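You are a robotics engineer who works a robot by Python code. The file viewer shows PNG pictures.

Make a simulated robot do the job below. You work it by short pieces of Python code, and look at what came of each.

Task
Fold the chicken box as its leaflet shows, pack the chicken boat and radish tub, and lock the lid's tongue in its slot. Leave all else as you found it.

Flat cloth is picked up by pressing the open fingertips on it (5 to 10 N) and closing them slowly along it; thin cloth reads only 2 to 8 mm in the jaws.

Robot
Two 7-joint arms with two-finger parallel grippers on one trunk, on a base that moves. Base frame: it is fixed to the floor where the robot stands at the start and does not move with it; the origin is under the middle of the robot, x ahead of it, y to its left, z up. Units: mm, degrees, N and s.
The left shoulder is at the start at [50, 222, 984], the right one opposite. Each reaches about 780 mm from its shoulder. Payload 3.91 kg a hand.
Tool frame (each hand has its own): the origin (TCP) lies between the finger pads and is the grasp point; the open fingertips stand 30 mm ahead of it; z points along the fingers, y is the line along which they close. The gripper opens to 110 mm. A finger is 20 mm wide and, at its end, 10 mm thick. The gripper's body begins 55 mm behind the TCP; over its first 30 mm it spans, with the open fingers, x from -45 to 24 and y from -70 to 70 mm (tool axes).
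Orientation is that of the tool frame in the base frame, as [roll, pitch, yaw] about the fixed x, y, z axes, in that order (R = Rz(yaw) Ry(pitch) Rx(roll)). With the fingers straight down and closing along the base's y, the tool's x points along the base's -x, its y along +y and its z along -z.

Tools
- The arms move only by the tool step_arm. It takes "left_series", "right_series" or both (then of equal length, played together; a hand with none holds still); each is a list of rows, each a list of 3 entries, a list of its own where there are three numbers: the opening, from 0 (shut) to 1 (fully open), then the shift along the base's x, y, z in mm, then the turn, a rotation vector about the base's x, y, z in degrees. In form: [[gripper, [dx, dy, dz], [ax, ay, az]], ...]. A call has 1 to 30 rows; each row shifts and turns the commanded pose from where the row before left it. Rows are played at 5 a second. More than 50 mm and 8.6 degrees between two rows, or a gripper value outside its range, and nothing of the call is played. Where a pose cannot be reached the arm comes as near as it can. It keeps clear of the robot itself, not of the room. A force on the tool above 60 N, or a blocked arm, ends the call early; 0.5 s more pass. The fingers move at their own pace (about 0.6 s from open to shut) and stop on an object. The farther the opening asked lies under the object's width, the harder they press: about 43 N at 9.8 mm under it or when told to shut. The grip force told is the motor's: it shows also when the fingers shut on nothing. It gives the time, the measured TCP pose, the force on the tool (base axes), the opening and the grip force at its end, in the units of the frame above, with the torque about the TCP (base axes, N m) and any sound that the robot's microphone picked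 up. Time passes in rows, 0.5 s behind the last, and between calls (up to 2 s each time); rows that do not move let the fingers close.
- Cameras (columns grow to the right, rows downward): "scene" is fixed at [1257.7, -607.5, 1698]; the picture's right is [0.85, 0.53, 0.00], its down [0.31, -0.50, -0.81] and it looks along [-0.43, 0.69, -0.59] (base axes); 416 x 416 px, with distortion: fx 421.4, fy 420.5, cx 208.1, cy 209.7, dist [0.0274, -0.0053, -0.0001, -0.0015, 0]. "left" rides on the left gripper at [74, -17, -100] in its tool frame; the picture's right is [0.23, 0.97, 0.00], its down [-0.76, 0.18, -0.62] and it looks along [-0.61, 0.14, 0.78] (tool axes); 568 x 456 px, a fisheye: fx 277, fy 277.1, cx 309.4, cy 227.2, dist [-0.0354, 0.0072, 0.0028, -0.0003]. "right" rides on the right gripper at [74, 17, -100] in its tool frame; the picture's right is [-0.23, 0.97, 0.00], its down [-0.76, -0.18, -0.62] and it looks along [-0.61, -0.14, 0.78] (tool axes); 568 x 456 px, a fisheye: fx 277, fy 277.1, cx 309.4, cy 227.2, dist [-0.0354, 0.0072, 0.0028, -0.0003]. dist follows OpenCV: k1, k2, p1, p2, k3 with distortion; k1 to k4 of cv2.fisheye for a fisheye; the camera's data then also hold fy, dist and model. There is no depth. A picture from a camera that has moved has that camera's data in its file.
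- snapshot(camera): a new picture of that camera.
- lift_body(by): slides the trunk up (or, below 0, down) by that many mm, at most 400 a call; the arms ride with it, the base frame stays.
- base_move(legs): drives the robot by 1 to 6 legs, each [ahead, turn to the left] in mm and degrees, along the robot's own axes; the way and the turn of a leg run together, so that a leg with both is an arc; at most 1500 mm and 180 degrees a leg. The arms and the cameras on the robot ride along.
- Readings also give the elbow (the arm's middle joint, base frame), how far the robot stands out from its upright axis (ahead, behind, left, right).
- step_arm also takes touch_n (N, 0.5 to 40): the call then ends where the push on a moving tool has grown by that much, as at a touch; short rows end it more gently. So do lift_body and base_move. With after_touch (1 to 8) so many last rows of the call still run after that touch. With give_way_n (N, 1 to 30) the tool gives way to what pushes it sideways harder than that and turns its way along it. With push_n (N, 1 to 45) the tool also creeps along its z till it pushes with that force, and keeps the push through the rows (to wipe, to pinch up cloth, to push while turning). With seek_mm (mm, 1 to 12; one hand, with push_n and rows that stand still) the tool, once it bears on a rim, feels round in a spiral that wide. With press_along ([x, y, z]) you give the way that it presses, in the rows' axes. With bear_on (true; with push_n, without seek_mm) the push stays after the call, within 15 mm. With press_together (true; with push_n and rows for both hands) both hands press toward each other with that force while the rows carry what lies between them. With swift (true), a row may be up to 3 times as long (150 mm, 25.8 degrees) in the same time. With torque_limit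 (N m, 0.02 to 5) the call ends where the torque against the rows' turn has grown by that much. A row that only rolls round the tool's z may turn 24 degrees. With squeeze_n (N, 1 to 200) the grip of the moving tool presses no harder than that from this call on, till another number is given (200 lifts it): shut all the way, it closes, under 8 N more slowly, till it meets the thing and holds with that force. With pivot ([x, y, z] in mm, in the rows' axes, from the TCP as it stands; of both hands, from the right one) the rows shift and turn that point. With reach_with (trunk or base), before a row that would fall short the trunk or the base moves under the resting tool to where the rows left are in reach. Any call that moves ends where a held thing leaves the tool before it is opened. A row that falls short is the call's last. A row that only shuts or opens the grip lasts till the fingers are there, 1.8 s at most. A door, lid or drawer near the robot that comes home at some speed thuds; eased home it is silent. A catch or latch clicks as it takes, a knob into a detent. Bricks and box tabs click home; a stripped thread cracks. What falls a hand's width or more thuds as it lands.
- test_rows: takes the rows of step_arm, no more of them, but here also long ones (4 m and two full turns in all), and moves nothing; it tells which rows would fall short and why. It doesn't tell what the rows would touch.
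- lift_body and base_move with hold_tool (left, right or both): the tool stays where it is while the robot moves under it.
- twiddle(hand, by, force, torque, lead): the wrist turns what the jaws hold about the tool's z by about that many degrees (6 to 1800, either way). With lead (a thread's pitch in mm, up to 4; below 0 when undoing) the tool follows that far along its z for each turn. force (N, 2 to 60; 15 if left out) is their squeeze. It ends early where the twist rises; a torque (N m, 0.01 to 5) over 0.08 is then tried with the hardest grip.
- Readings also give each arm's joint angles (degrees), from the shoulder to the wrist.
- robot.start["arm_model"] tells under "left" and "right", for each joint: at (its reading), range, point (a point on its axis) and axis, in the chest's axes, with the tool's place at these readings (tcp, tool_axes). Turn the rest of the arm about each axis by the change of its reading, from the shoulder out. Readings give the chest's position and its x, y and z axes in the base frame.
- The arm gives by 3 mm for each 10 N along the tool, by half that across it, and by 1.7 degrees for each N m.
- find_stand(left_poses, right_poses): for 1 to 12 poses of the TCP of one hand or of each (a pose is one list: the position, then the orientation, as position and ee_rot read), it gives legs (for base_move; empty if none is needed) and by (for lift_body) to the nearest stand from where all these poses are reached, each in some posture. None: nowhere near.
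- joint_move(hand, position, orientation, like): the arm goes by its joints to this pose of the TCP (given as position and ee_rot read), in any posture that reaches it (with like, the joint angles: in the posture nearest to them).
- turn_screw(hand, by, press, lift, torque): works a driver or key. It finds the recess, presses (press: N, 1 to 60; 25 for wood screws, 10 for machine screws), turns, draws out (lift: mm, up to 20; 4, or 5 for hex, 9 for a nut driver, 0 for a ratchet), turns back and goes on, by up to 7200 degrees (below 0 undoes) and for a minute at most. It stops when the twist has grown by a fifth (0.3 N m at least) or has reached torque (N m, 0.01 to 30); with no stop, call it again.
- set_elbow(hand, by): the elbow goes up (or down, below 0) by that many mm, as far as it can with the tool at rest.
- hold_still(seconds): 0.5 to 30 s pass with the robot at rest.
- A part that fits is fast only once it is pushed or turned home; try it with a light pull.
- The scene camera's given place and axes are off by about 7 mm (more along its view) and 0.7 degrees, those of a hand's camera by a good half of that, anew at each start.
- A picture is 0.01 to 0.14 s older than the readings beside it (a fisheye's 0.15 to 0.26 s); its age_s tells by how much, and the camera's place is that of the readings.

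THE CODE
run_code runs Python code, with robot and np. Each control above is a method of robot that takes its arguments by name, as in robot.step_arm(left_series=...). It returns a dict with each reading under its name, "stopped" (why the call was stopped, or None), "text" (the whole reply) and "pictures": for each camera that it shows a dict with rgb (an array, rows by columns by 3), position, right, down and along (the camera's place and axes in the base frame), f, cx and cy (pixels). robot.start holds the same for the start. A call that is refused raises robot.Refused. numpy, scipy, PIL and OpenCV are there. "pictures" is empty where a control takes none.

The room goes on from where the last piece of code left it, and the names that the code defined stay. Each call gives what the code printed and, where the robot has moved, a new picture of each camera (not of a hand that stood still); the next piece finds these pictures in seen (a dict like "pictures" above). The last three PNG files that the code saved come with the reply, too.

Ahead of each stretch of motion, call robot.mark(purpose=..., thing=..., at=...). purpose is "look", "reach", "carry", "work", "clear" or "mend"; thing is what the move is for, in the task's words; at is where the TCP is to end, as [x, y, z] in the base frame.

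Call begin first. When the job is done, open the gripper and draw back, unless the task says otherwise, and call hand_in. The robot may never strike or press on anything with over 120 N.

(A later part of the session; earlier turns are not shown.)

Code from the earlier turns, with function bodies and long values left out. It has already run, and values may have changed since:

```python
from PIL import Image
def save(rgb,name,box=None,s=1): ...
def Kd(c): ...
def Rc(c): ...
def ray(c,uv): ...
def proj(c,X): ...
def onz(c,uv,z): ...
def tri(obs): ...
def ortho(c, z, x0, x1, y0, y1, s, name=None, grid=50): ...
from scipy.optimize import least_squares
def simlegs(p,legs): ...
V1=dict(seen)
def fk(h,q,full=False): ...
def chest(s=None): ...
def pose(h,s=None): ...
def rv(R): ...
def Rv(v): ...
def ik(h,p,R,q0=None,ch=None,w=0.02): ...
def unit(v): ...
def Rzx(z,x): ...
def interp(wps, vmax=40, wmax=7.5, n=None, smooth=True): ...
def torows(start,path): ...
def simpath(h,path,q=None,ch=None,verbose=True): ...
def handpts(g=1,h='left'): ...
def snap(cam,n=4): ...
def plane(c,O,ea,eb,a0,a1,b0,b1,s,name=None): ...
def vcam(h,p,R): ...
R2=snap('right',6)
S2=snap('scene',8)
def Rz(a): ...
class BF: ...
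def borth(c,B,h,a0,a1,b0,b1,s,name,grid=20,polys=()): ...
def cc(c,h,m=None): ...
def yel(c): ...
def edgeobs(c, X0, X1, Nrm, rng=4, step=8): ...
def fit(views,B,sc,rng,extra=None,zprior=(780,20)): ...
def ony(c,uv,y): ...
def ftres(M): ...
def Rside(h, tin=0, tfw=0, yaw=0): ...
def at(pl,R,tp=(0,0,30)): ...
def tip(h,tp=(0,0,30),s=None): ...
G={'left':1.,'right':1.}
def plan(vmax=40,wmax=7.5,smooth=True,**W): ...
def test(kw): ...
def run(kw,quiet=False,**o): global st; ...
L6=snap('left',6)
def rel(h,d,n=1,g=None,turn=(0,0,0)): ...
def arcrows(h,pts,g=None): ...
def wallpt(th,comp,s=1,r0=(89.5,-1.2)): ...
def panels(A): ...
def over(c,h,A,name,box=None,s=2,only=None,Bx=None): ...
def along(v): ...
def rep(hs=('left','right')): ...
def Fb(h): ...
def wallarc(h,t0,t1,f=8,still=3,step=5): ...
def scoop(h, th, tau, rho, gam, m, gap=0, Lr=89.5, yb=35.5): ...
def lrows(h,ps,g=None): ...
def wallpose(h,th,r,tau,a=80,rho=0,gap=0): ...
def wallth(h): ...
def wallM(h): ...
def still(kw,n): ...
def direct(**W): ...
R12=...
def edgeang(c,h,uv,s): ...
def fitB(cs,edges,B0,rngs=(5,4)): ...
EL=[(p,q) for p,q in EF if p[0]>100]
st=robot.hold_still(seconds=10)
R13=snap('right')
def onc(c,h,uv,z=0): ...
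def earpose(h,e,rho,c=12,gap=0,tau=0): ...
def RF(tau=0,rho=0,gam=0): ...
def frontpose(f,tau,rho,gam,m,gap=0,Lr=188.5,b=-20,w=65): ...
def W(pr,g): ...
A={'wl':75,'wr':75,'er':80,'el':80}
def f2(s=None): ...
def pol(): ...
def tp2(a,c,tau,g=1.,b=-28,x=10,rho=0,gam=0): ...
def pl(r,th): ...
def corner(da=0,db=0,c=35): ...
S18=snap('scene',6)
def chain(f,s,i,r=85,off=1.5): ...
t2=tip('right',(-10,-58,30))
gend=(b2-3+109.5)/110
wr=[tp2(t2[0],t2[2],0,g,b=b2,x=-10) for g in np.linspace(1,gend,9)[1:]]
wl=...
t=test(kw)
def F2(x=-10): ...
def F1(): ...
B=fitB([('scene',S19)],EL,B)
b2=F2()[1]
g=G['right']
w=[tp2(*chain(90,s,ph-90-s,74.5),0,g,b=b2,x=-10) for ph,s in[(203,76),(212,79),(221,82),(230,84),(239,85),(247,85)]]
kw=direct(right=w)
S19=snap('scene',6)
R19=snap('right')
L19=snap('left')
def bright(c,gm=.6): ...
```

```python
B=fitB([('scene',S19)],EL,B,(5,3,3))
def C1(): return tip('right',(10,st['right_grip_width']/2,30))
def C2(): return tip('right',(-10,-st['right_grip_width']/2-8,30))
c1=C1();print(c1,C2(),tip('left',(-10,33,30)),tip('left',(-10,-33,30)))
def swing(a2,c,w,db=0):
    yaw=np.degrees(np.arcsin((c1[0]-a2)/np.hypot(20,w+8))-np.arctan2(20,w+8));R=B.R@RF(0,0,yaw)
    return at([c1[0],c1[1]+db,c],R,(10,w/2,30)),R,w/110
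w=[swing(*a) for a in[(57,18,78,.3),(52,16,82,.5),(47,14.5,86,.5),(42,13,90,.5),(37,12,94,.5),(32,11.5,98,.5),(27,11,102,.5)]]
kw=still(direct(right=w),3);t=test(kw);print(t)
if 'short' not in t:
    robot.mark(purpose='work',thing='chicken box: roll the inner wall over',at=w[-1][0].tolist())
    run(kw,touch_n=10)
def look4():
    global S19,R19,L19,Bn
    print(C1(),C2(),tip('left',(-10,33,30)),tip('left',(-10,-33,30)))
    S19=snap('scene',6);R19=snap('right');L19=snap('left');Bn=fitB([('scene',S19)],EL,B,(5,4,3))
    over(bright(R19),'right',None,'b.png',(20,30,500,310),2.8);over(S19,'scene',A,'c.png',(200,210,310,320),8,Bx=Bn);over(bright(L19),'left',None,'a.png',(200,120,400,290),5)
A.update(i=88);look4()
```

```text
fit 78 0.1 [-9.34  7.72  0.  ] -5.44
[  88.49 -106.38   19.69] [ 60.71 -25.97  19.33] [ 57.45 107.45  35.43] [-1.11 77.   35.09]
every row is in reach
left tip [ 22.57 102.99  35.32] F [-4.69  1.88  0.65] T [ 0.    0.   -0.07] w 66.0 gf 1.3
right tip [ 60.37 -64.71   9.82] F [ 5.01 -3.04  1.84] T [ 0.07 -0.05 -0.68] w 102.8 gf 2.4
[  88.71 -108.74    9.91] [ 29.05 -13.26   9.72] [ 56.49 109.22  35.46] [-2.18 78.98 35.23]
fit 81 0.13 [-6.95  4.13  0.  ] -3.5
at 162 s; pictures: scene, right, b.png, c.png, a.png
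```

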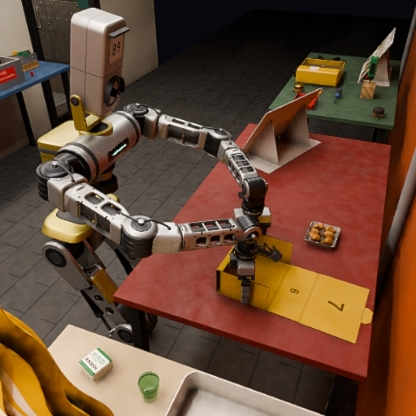

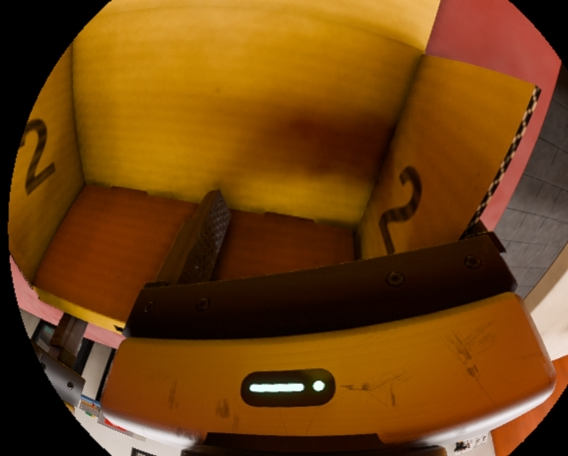

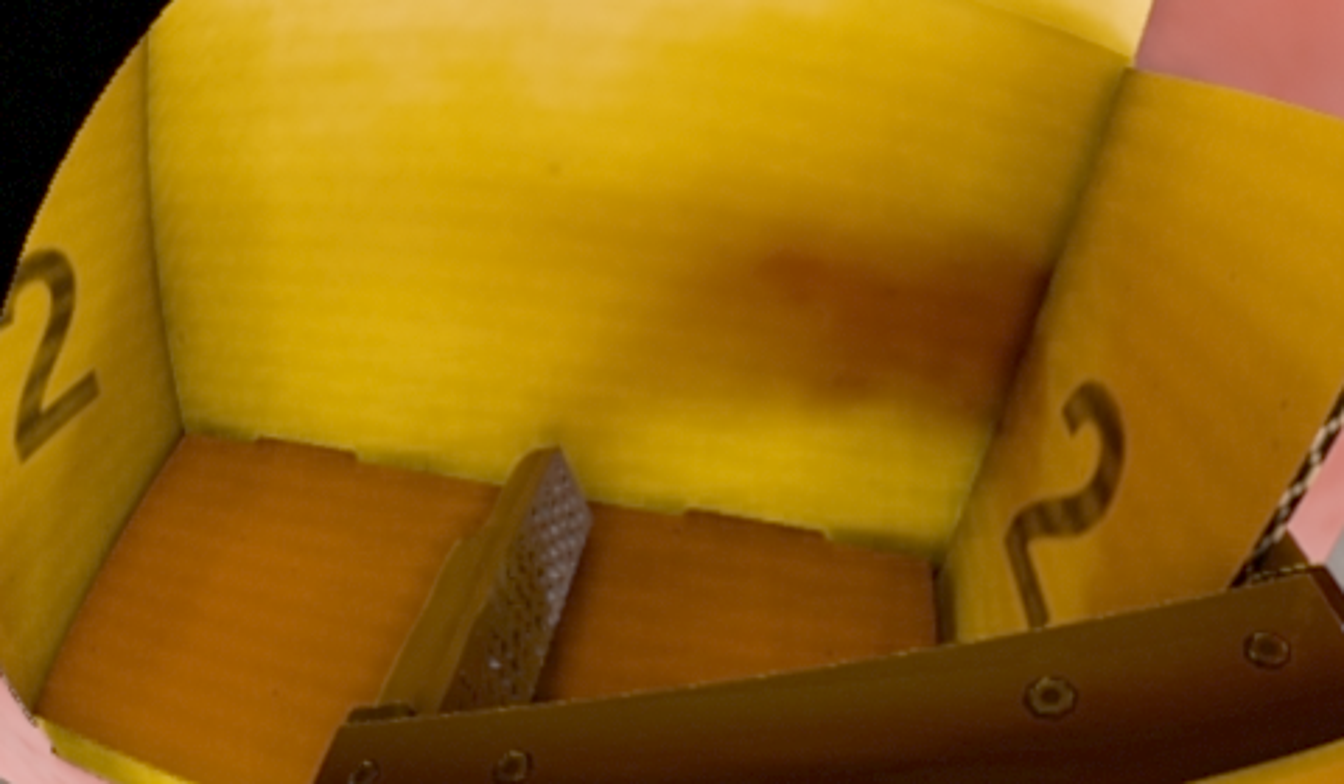

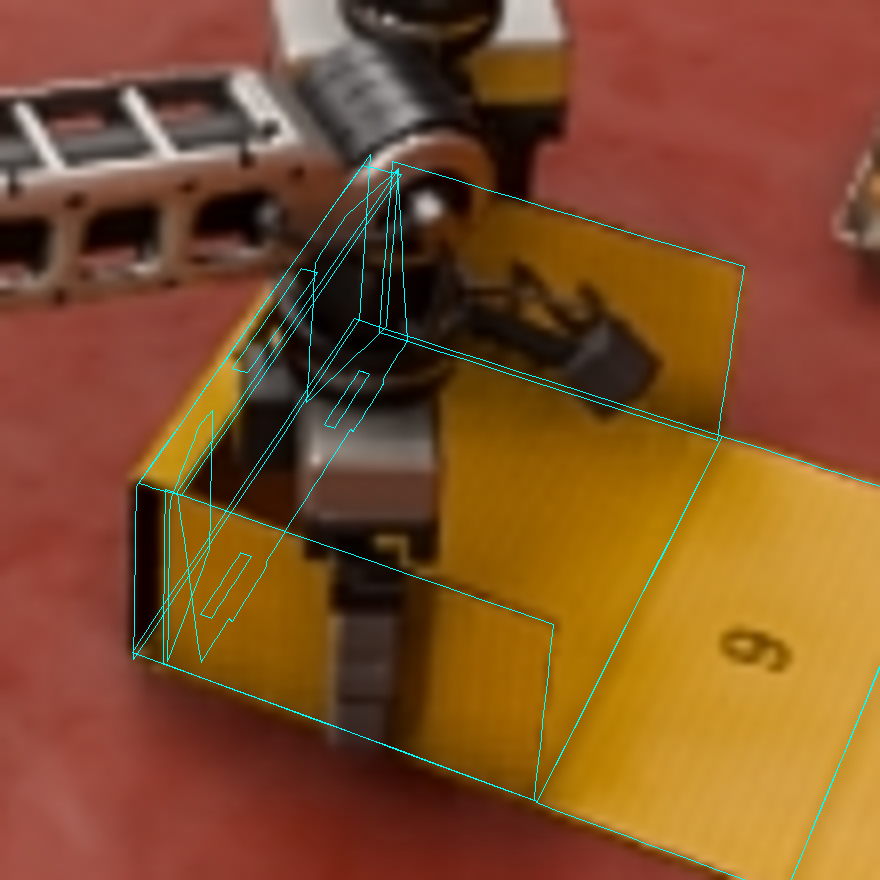

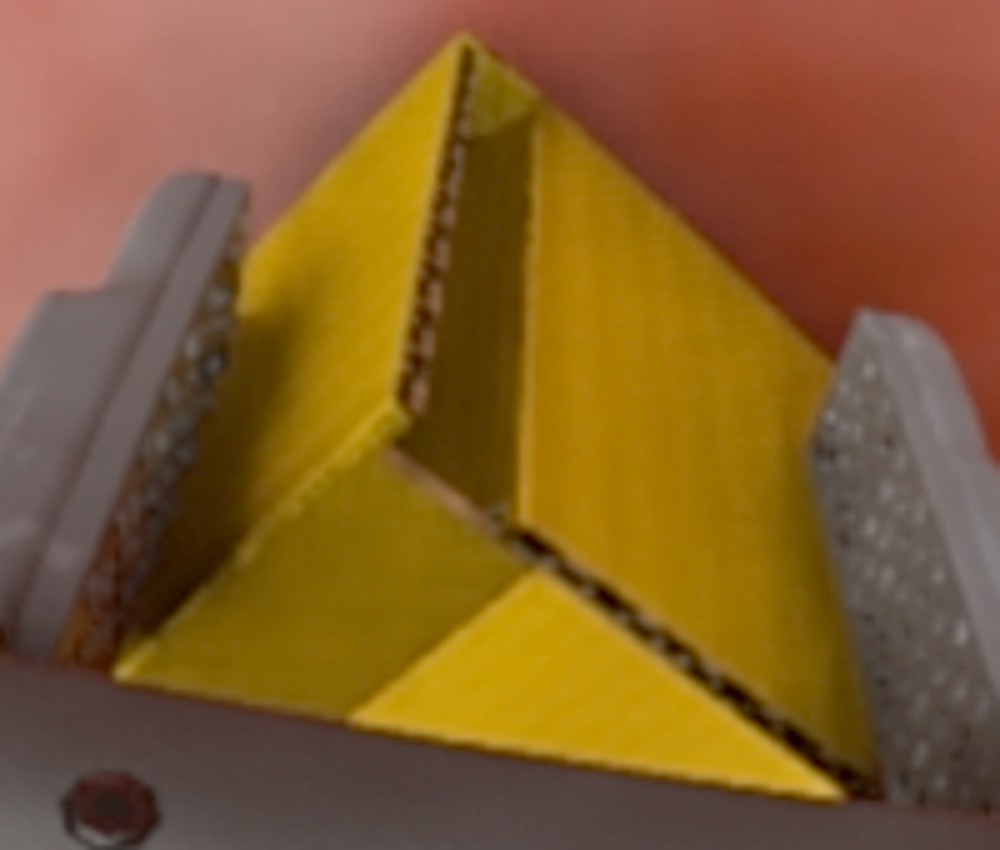

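```python
B=Bn;c1=C1();print(c1,C2(),rv((B.R.T@pose('right')[1])@RF().T))
def swing(a2,c2,w,db=0):
    def mk(x): return Rv([0,x[1],0])@RF(0,0,x[0])
    r=least_squares(lambda x:(c1+mk(x)@np.array([-20,-w-8,0]))[[0,2]]-[a2,c2],[25,0]);R=B.R@mk(r.x)
    return at(c1+[0,db,0],R,(10,w/2,30)),R,w/110
w=[swing(*a) for a in[(35,11,104,.7),(32,12.5,105.5,1.2),(29,13.7,107,1.2),(26,14.5,108.5,1.2),(23,15,110,1.2),(20.5,15,110,1.2)]]
kw=still(direct(right=w),3);t=test(kw);print(t)
if 'short' not in t: run(kw,touch_n=10)
A.update(s=80,i=98);look4()
```

```text
[ 102.38 -106.81    9.91] [ 37.   -15.15   9.72] [-0.1  -0.02 25.27]
every row is in reach
left tip [23.68 99.72 35.52] F [-6.34  3.08  0.6 ] T [ 0.08 -0.04 -0.17] w 66.1 gf 2.2
right tip [ 63.43 -67.05  11.09] F [ 6.07 -3.01  1.19] T [-0.03  0.02 -0.71] w 110.0 gf 0.2
[ 102.12 -107.32    8.53] [ 20.32 -20.12  13.93] [ 57.15 108.01  35.49] [ 0.44 74.24 35.49]
fit 82 0.16 [-3.13  2.45  0.  ] -1.53
at 164 s; pictures: scene, right, b.png, c.png, a.png
```

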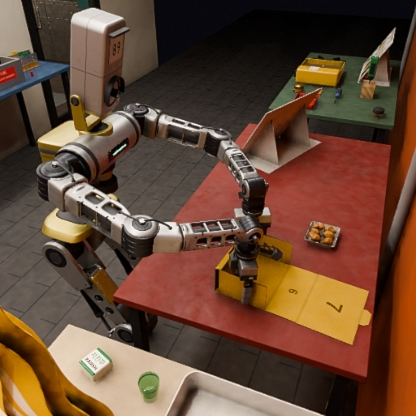

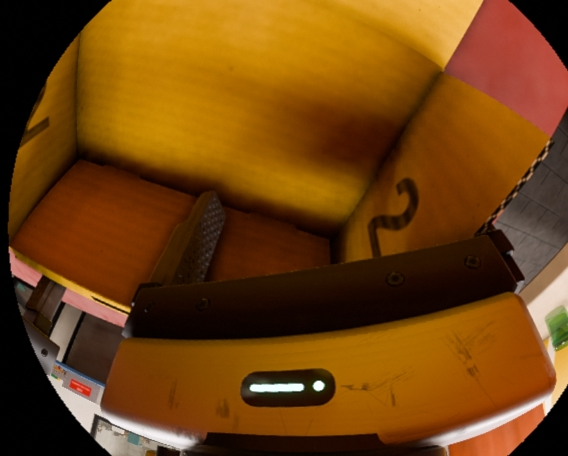

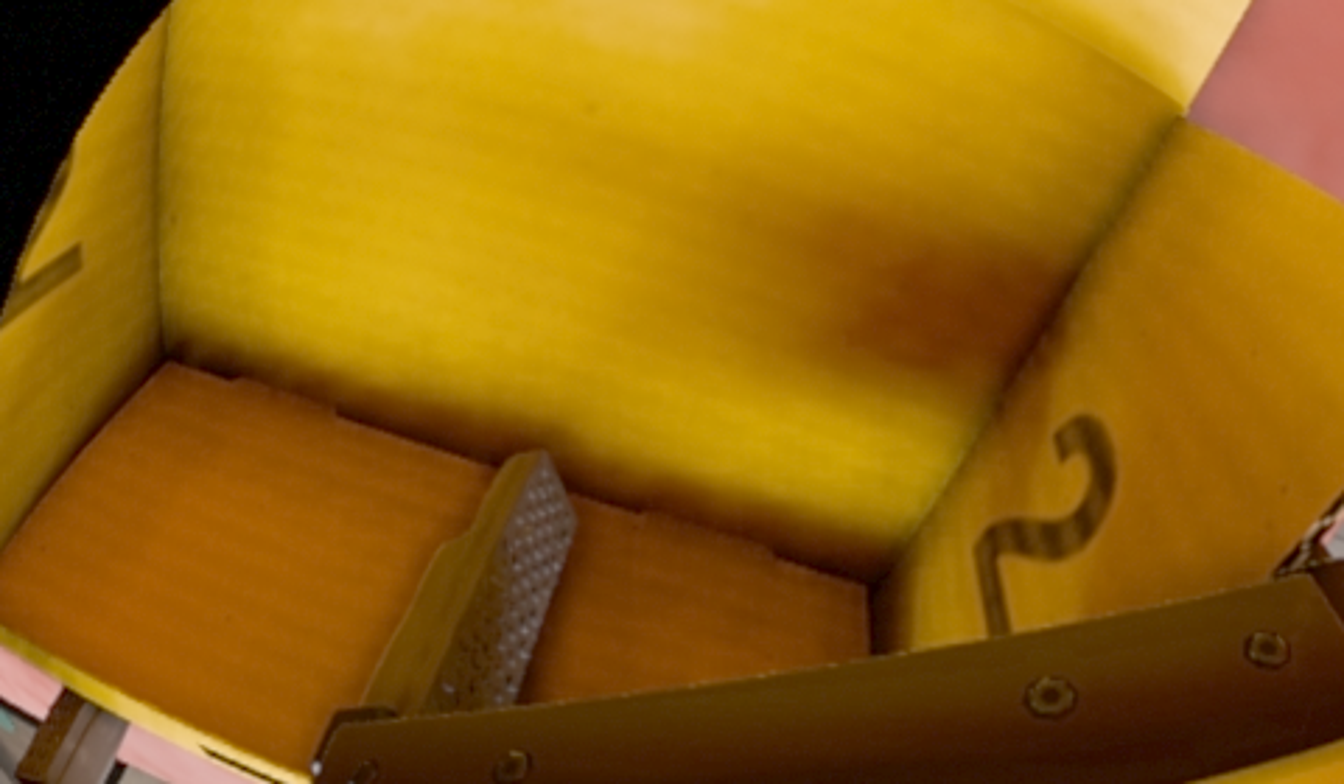

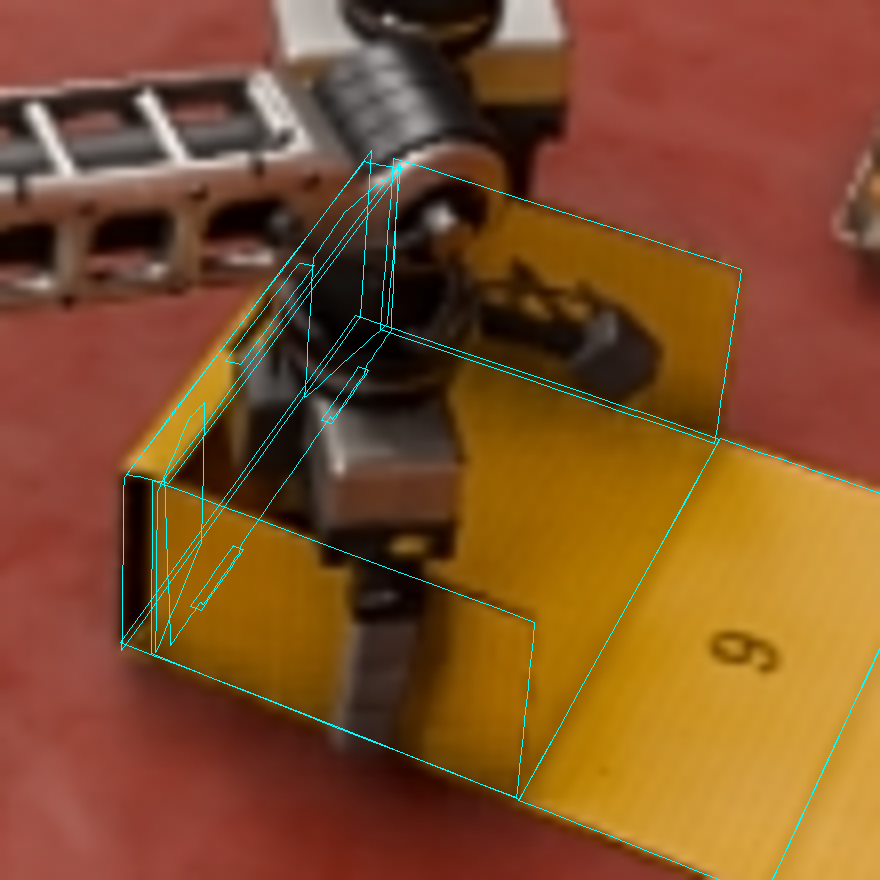

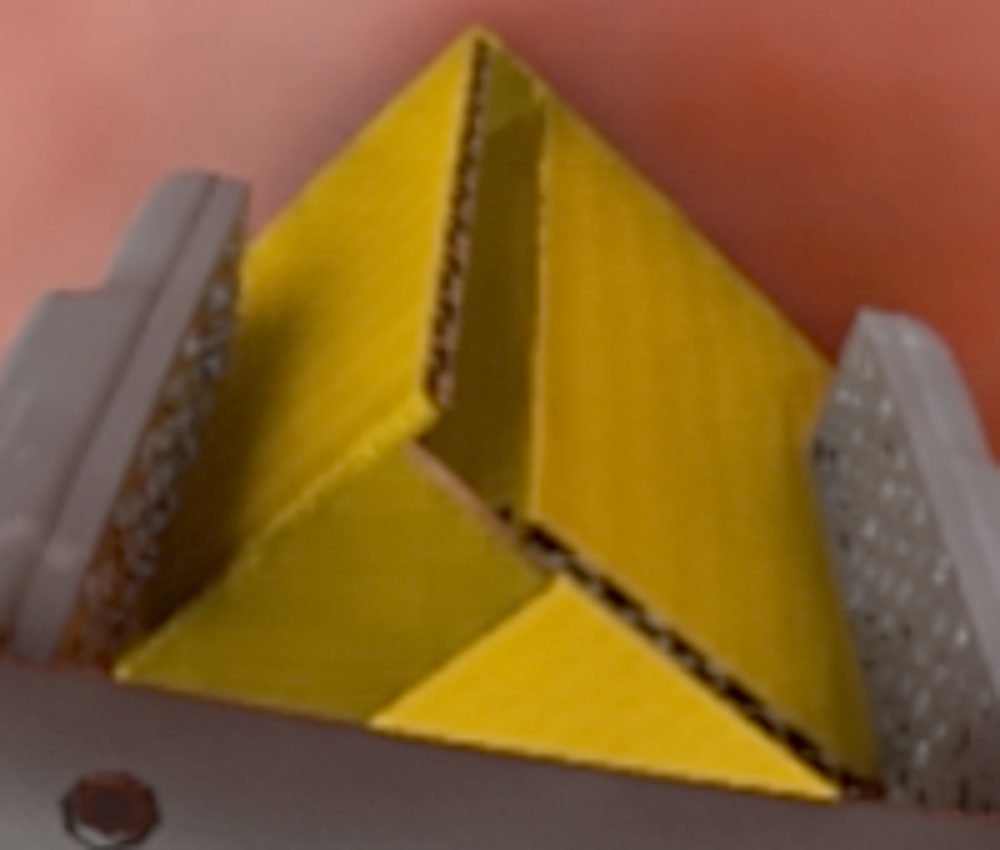

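```python
B=Bn;c1=C1();print(c1,C2())
def ona(c,h,uv,a):
    c=cc(c,h);o=B.l(c['position']);v=ray(c,uv)@B.R;return o+v*(a-o[0])/v[0]
for u in[(240,378),(335,408),(648,510),(775,549),(868,585),(175,362)]:print(ona(R19,'right',(19.5+u[0]/2.8,29.5+u[1]/2.8),24))
w=[swing(*a) for a in[(22,13.5,110,.3),(20,12.8,110,.6),(18,12,110,.8),(16.5,11,110,.8)]]
run(still(direct(right=w),3),touch_n=10)
A.update(s=80,i=100);look4()
```

```text
[ 108.15 -106.92    8.53] [ 24.05 -21.93  13.93]
[24.   72.5   0.56]
[24.   41.16  0.36]
[ 24.   -43.12   1.06]
[ 24.   -75.16   0.61]
[ 24.   -99.85   3.  ]
[24.   95.66  2.46]
left tip [21.71 97.22 34.02] F [-10.46   3.26   1.59] T [ 0.02 -0.07 -0.19] w 67.0 gf 4.1
right tip [ 65.99 -70.86  12.14] F [10.88 -2.15  1.25] T [-0.06  0.48 -1.41] w 110.0 gf 0.1
[ 108.27 -107.4    10.6 ] [ 18.69 -28.09  13.87] [ 55.01 106.17  34.06] [-1.02 71.29 33.95]
fit 83 0.15 [-0.87 -0.11  0.  ] 0.08
at 166 s; pictures: scene, right, b.png, c.png, a.png
```

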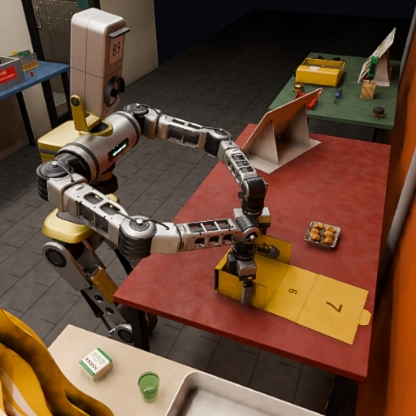

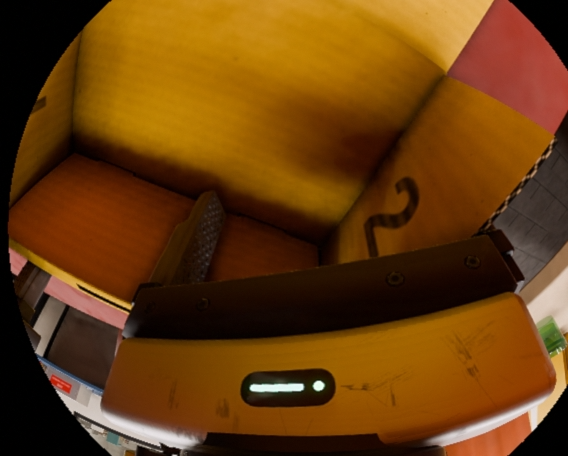

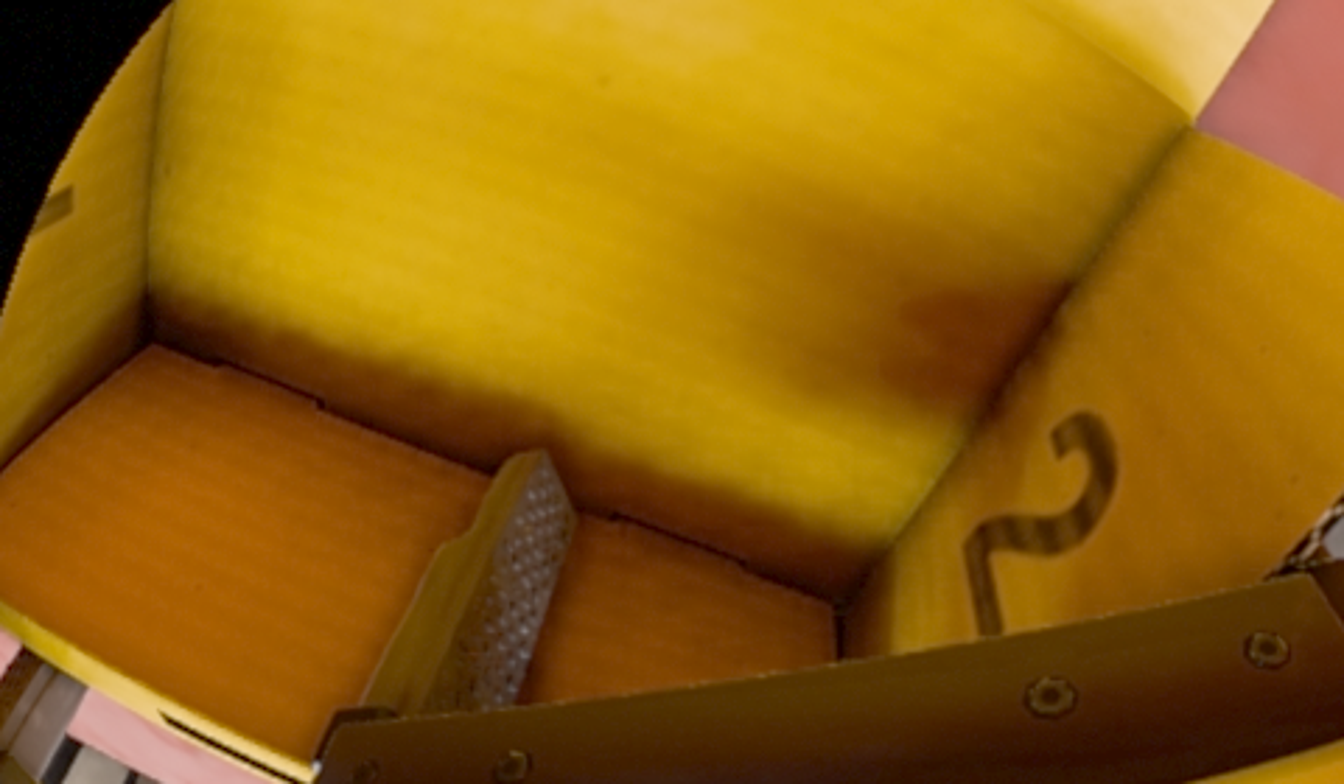

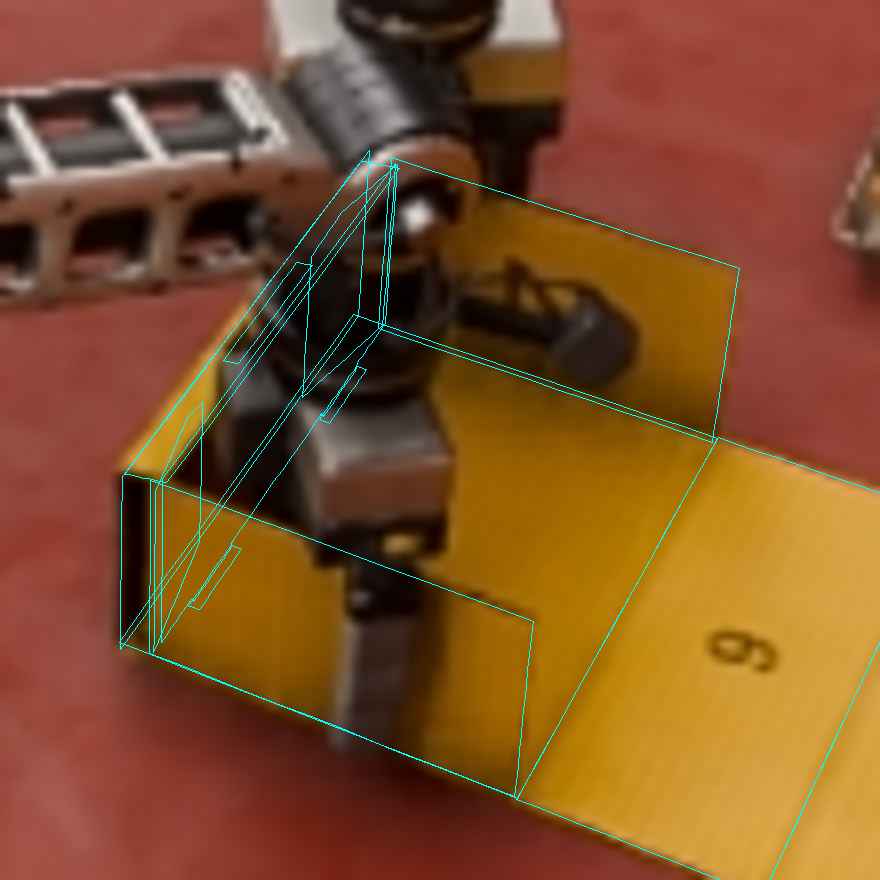

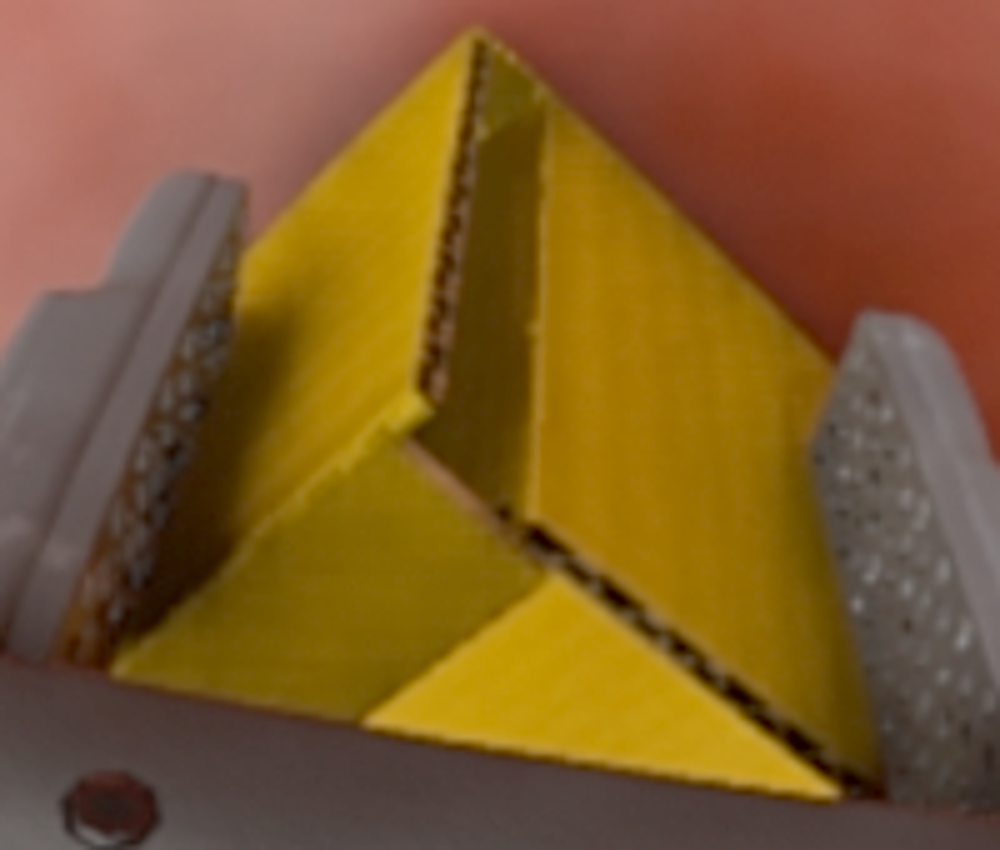

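```python
B=Bn
run(still(rel('right',[0,0,-6.5],5),3),touch_n=12)
print(st['text'][-300:] if 'sound' in st['text'] else '',[k for k in st if 'sound' in k or 'heard' in k])
A.update(s=90,i=90);look4()
```

```text
left tip [22.64 97.27 34.02] F [-8.94  2.45  0.94] T [-0.01 -0.04 -0.2 ] w 67.0 gf 4.8
right tip [ 68.44 -70.98  10.54] F [ 9.56 -4.86 11.76] T [-0.1   0.43 -1.3 ] w 109.9 gf 0.1
  >> ['heard: click, click']
 ['heard']
[ 110.84 -107.31    9.4 ] [ 20.99 -28.44  11.81] [ 55.93 106.23  34.08] [-0.09 71.33 33.97]
fit 83 0.16 [-0.11 -0.33  0.  ] 0.09
at 168 s; pictures: scene, b.png, c.png, a.png
```

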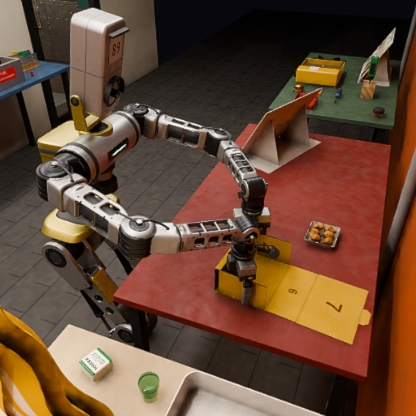

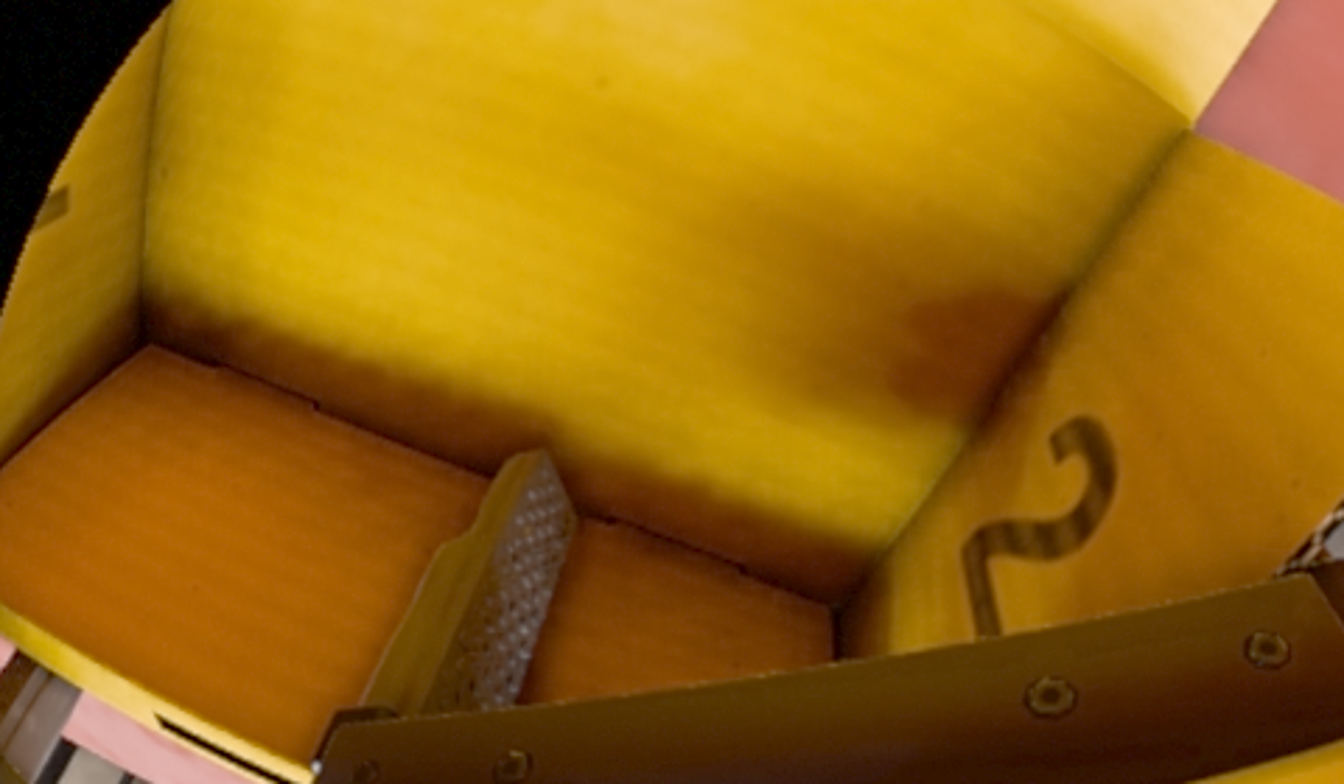

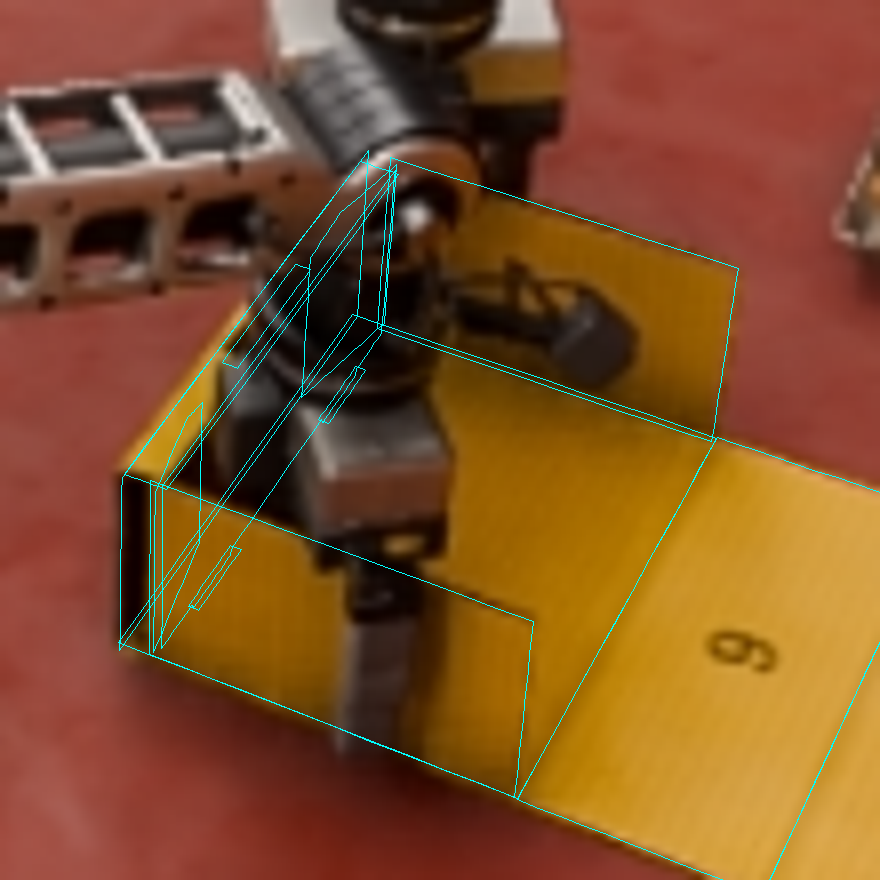

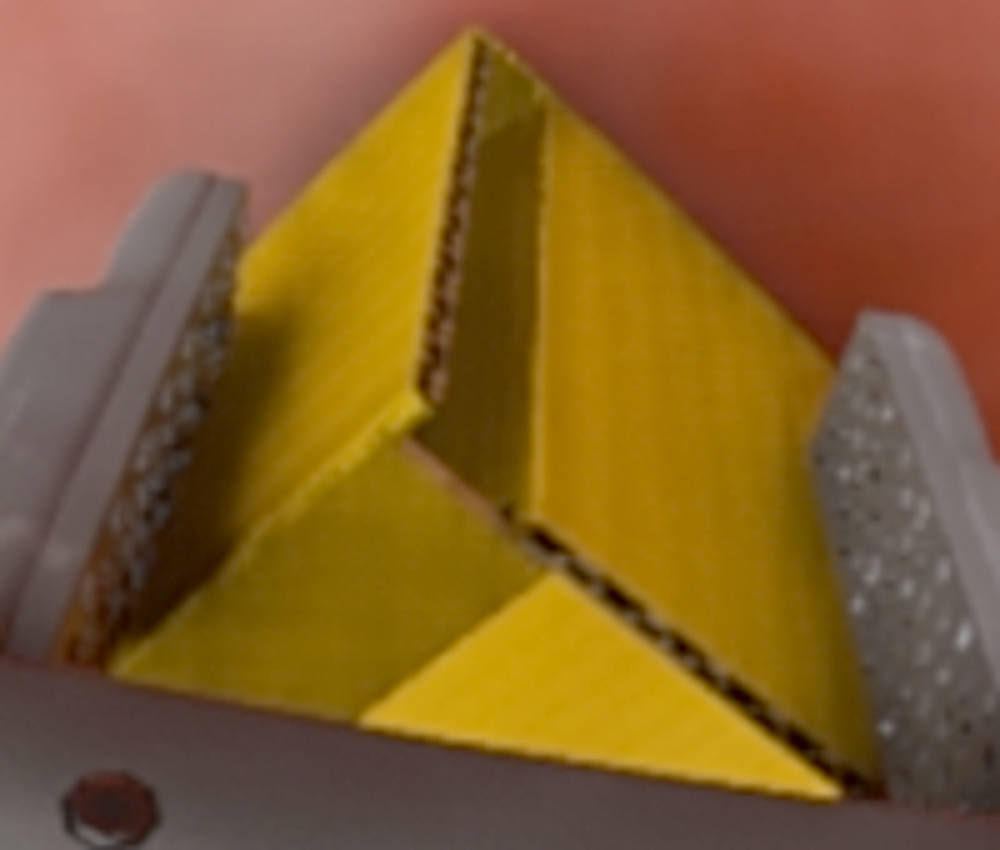

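```python
B=Bn;print(B.O,B.psi)
cp,cR=chest();RB=BF([cp[0],cp[1],B.O[2]],11.9);print('box in robot frame',RB.l(B.O))
over(L6,'left',None,'a.png',(460,80,568,270),6)
I=Image.new('RGB',(1500,900))
def crop(c,box,s): im=Image.fromarray(np.asarray(c['rgb']).astype(np.uint8)).crop(box);return im.resize((im.width*s,im.height*s),Image.BICUBIC)
I.paste(crop(S2,(295,210,350,260),14),(0,0));I.paste(crop(S2,(72,340,122,390),14),(780,0));I.save('b.png')
I=Image.new('RGB',(1500,900));I.paste(crop(V1['right'],(15,130,65,190),14),(0,0));I.paste(crop(R2,(55,105,105,160),14),(750,0));I.save('c.png')
```

```text
[791.24 248.01 783.38] 4.372788743979461
box in robot frame [491.81 -43.64   0.  ]
at 168 s; pictures: a.png, b.png, c.png
```

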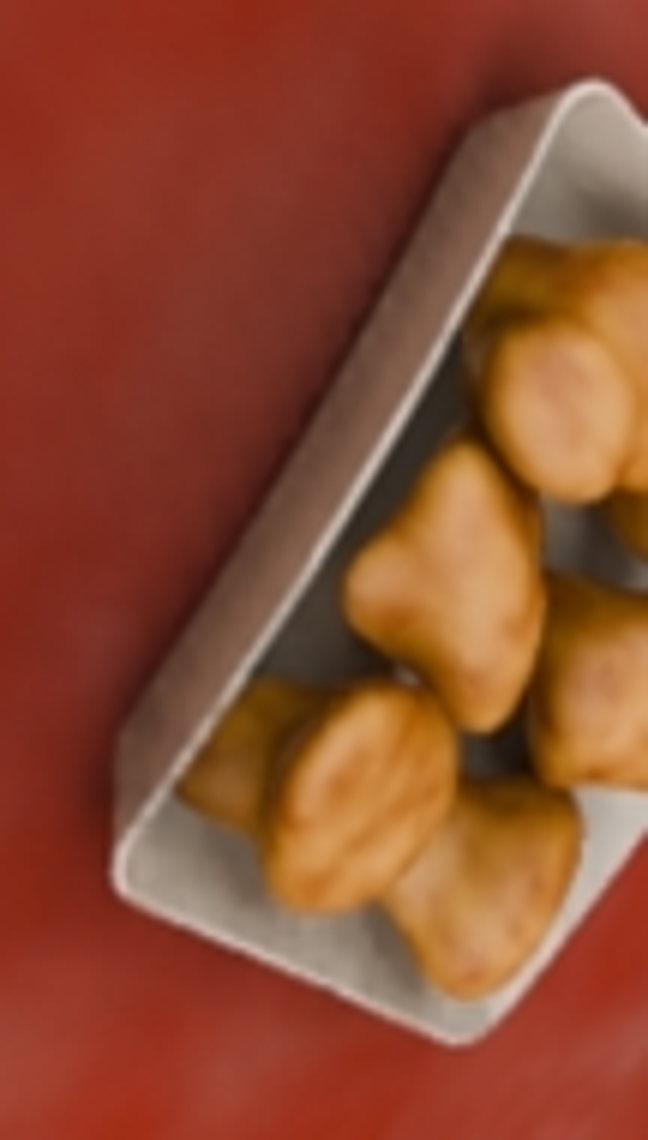

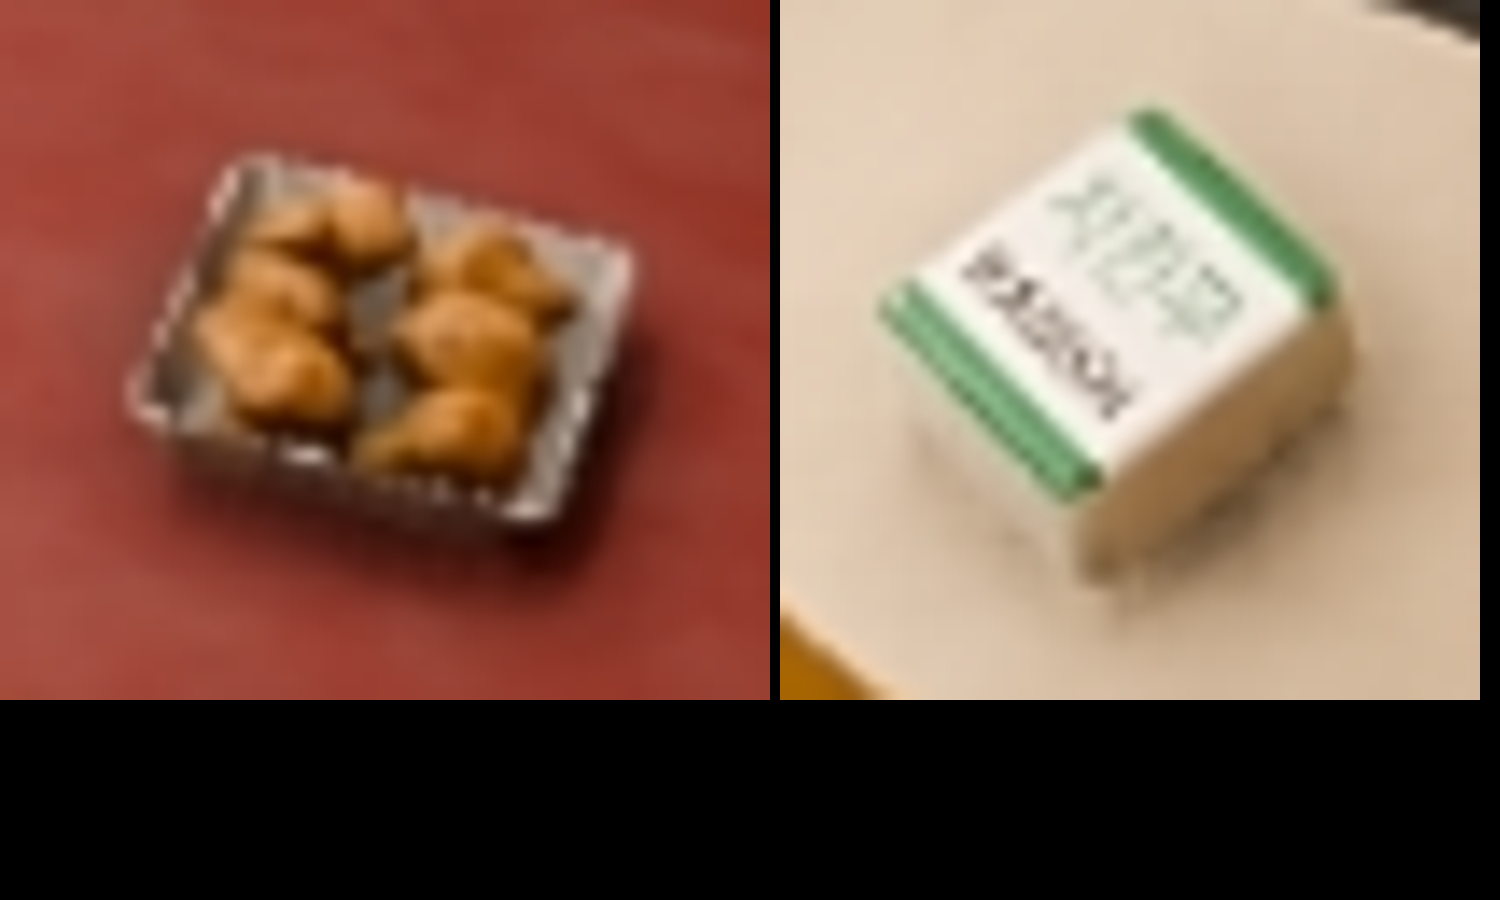

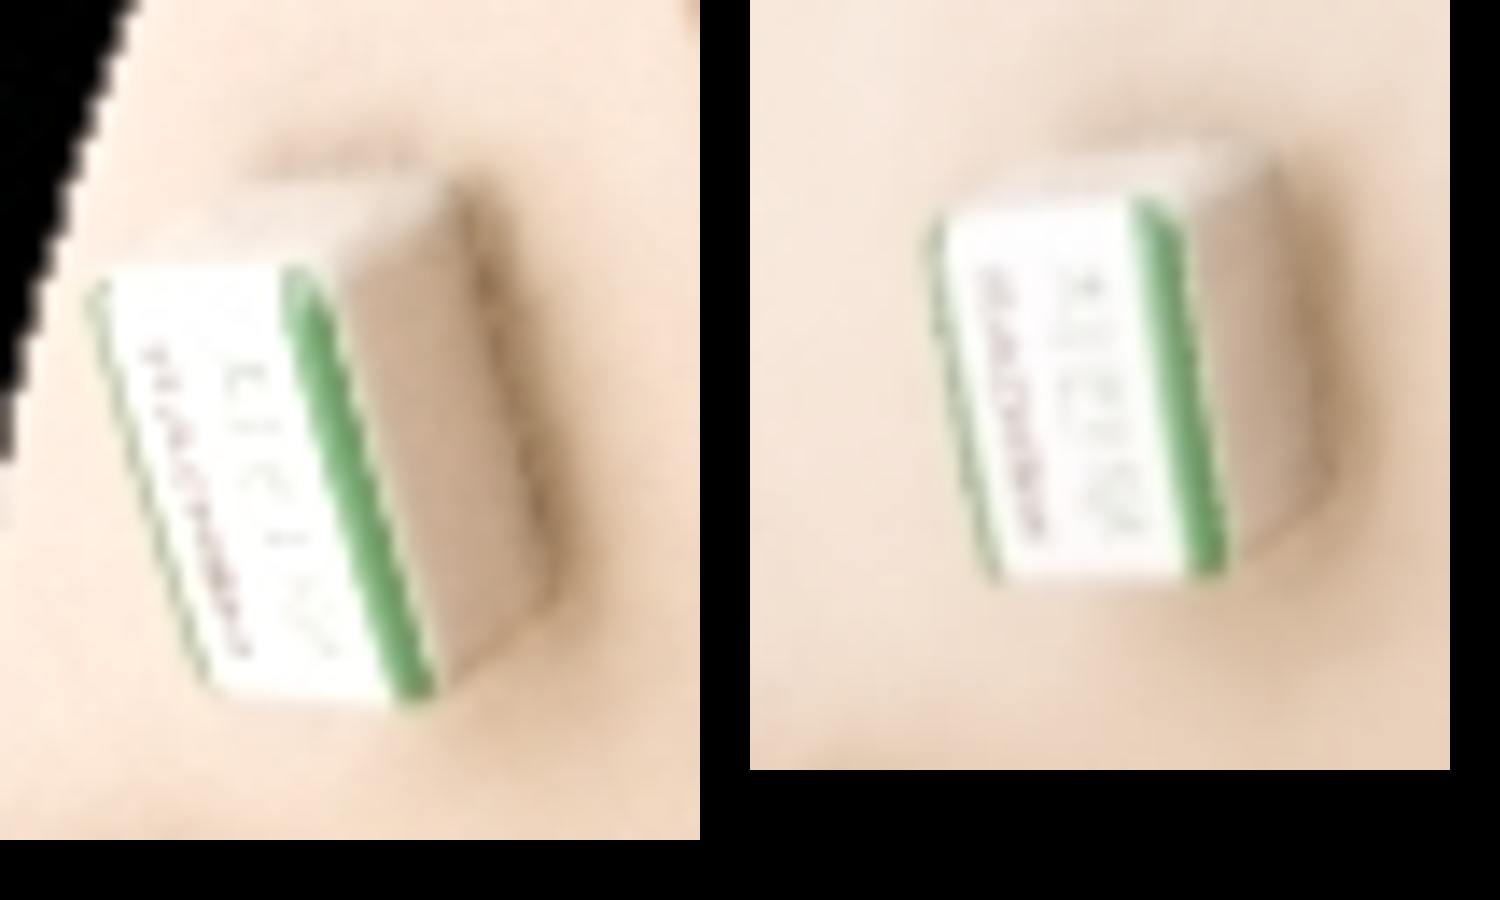

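```python
Sc=cc(S2,'scene');Lc=cc(L6,'left');Rc2=cc(R2,'right')
def px(u,o,s,x0=0): return (o[0]-.5+(u[0]-x0)/s,o[1]-.5+u[1]/s)
bo=[]
for us,ul in[((245,155),(592,78)),((128,412),(110,890)),((548,525),(468,1050))]:
    X,e=tri([(Sc,px(us,(295,210),14)),(Lc,px(ul,(460,80),6))]);bo.append(X);print('boat',X,RB.l(X),e)
print(np.linalg.norm(bo[0]-bo[1]),np.linalg.norm(bo[2]-bo[1]),onz(Sc,px((635,245),(295,210),14),bo[0][2]))
tb=[]
for us,ur in[((1145,110),(1165,200)),((1335,290),(1222,575)),((1082,495),(990,582)),((885,297),(930,212))]:
    X,e=tri([(Sc,px(us,(72,340),14,780)),(Rc2,px(ur,(55,105),14,750))]);tb.append(X);print('tub',X,RB.l(X),e)
print([np.linalg.norm(tb[i]-tb[i-1]) for i in range(4)])
X,e=tri([(Sc,(68.3,324)),(Rc2,(91,44))]);print('cream corner',X,RB.l(X),e)
X,e=tri([(Sc,(148.5,380)),(Rc2,(99,205))]);print('cup top',X,RB.l(X),e)
R12c=cc(R12,'right');edge=onz(R12c,[(100,189),(200,155),(300,137),(400,128),(500,126)],780.4);print(RB.l(edge))
print(RB.l(onz(Sc,np.array([(341,888),(1099,1130),(747,370)])/3-1/3,780.4)))
over(R13,'right',None,'a.png',(440,0,568,200),5);over(R12,'right',None,'b.png',(380,0,568,140),6)
print('leg',RB.l(onz(R12c,(403,66),0)),'wheel',RB.l(onz(R12c,[(468,74),(513,80)],100)))
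```

```text
boat [924.85 601.74 802.12] [695.49 274.94  18.74] [0.3, 0.3]
boat [939.13 491.07 800.86] [686.64 163.7   17.48] [0.7, 0.7]
boat [1037.47  503.57  799.72] [785.45 155.65  16.34] [1.2, 1.2]
111.59725358270417 99.14369874350679 [1020.78  618.91  802.12]
tub [ 680.54 -210.4   826.02] [ 288.96 -469.37   42.65] [0.9, 0.9]
tub [ 734.83 -219.92  827.13] [ 340.13 -489.88   43.75] [1.0, 1.0]
tub [ 726.44 -271.22  827.56] [ 321.33 -538.35   44.18] [0.4, 0.4]
tub [ 670.19 -261.37  826.08] [ 268.32 -517.11   42.7 ] [0.7, 0.7]
[np.float64(52.01386669000355), np.float64(55.133996195825816), np.float64(51.98118883107951), np.float64(57.12319155917009)]
cream corner [ 542.33 -183.88  795.03] [ 159.19 -414.92   11.65] [2.7, 2.7]
cup top [ 855.63 -224.95  853.78] [ 457.29 -519.71   70.41] [0.7, 0.7]
[[ 727.22 -279.31   -2.98]
 [ 633.59 -280.11   -2.98]
 [ 573.63 -277.51   -2.98]
 [ 517.49 -274.98   -2.98]
 [ 446.24 -273.21   -2.98]]
[[ 206.57 -272.13   -2.98]
 [ 919.49 -284.18   -2.98]
 [ 233.6  1062.64   -2.98]]
leg [ 257.03 -215.31 -783.38] wheel [[  59.83 -202.22 -683.38]
 [-143.13 -193.17 -683.38]]
at 168 s; pictures: a.png, b.png
```

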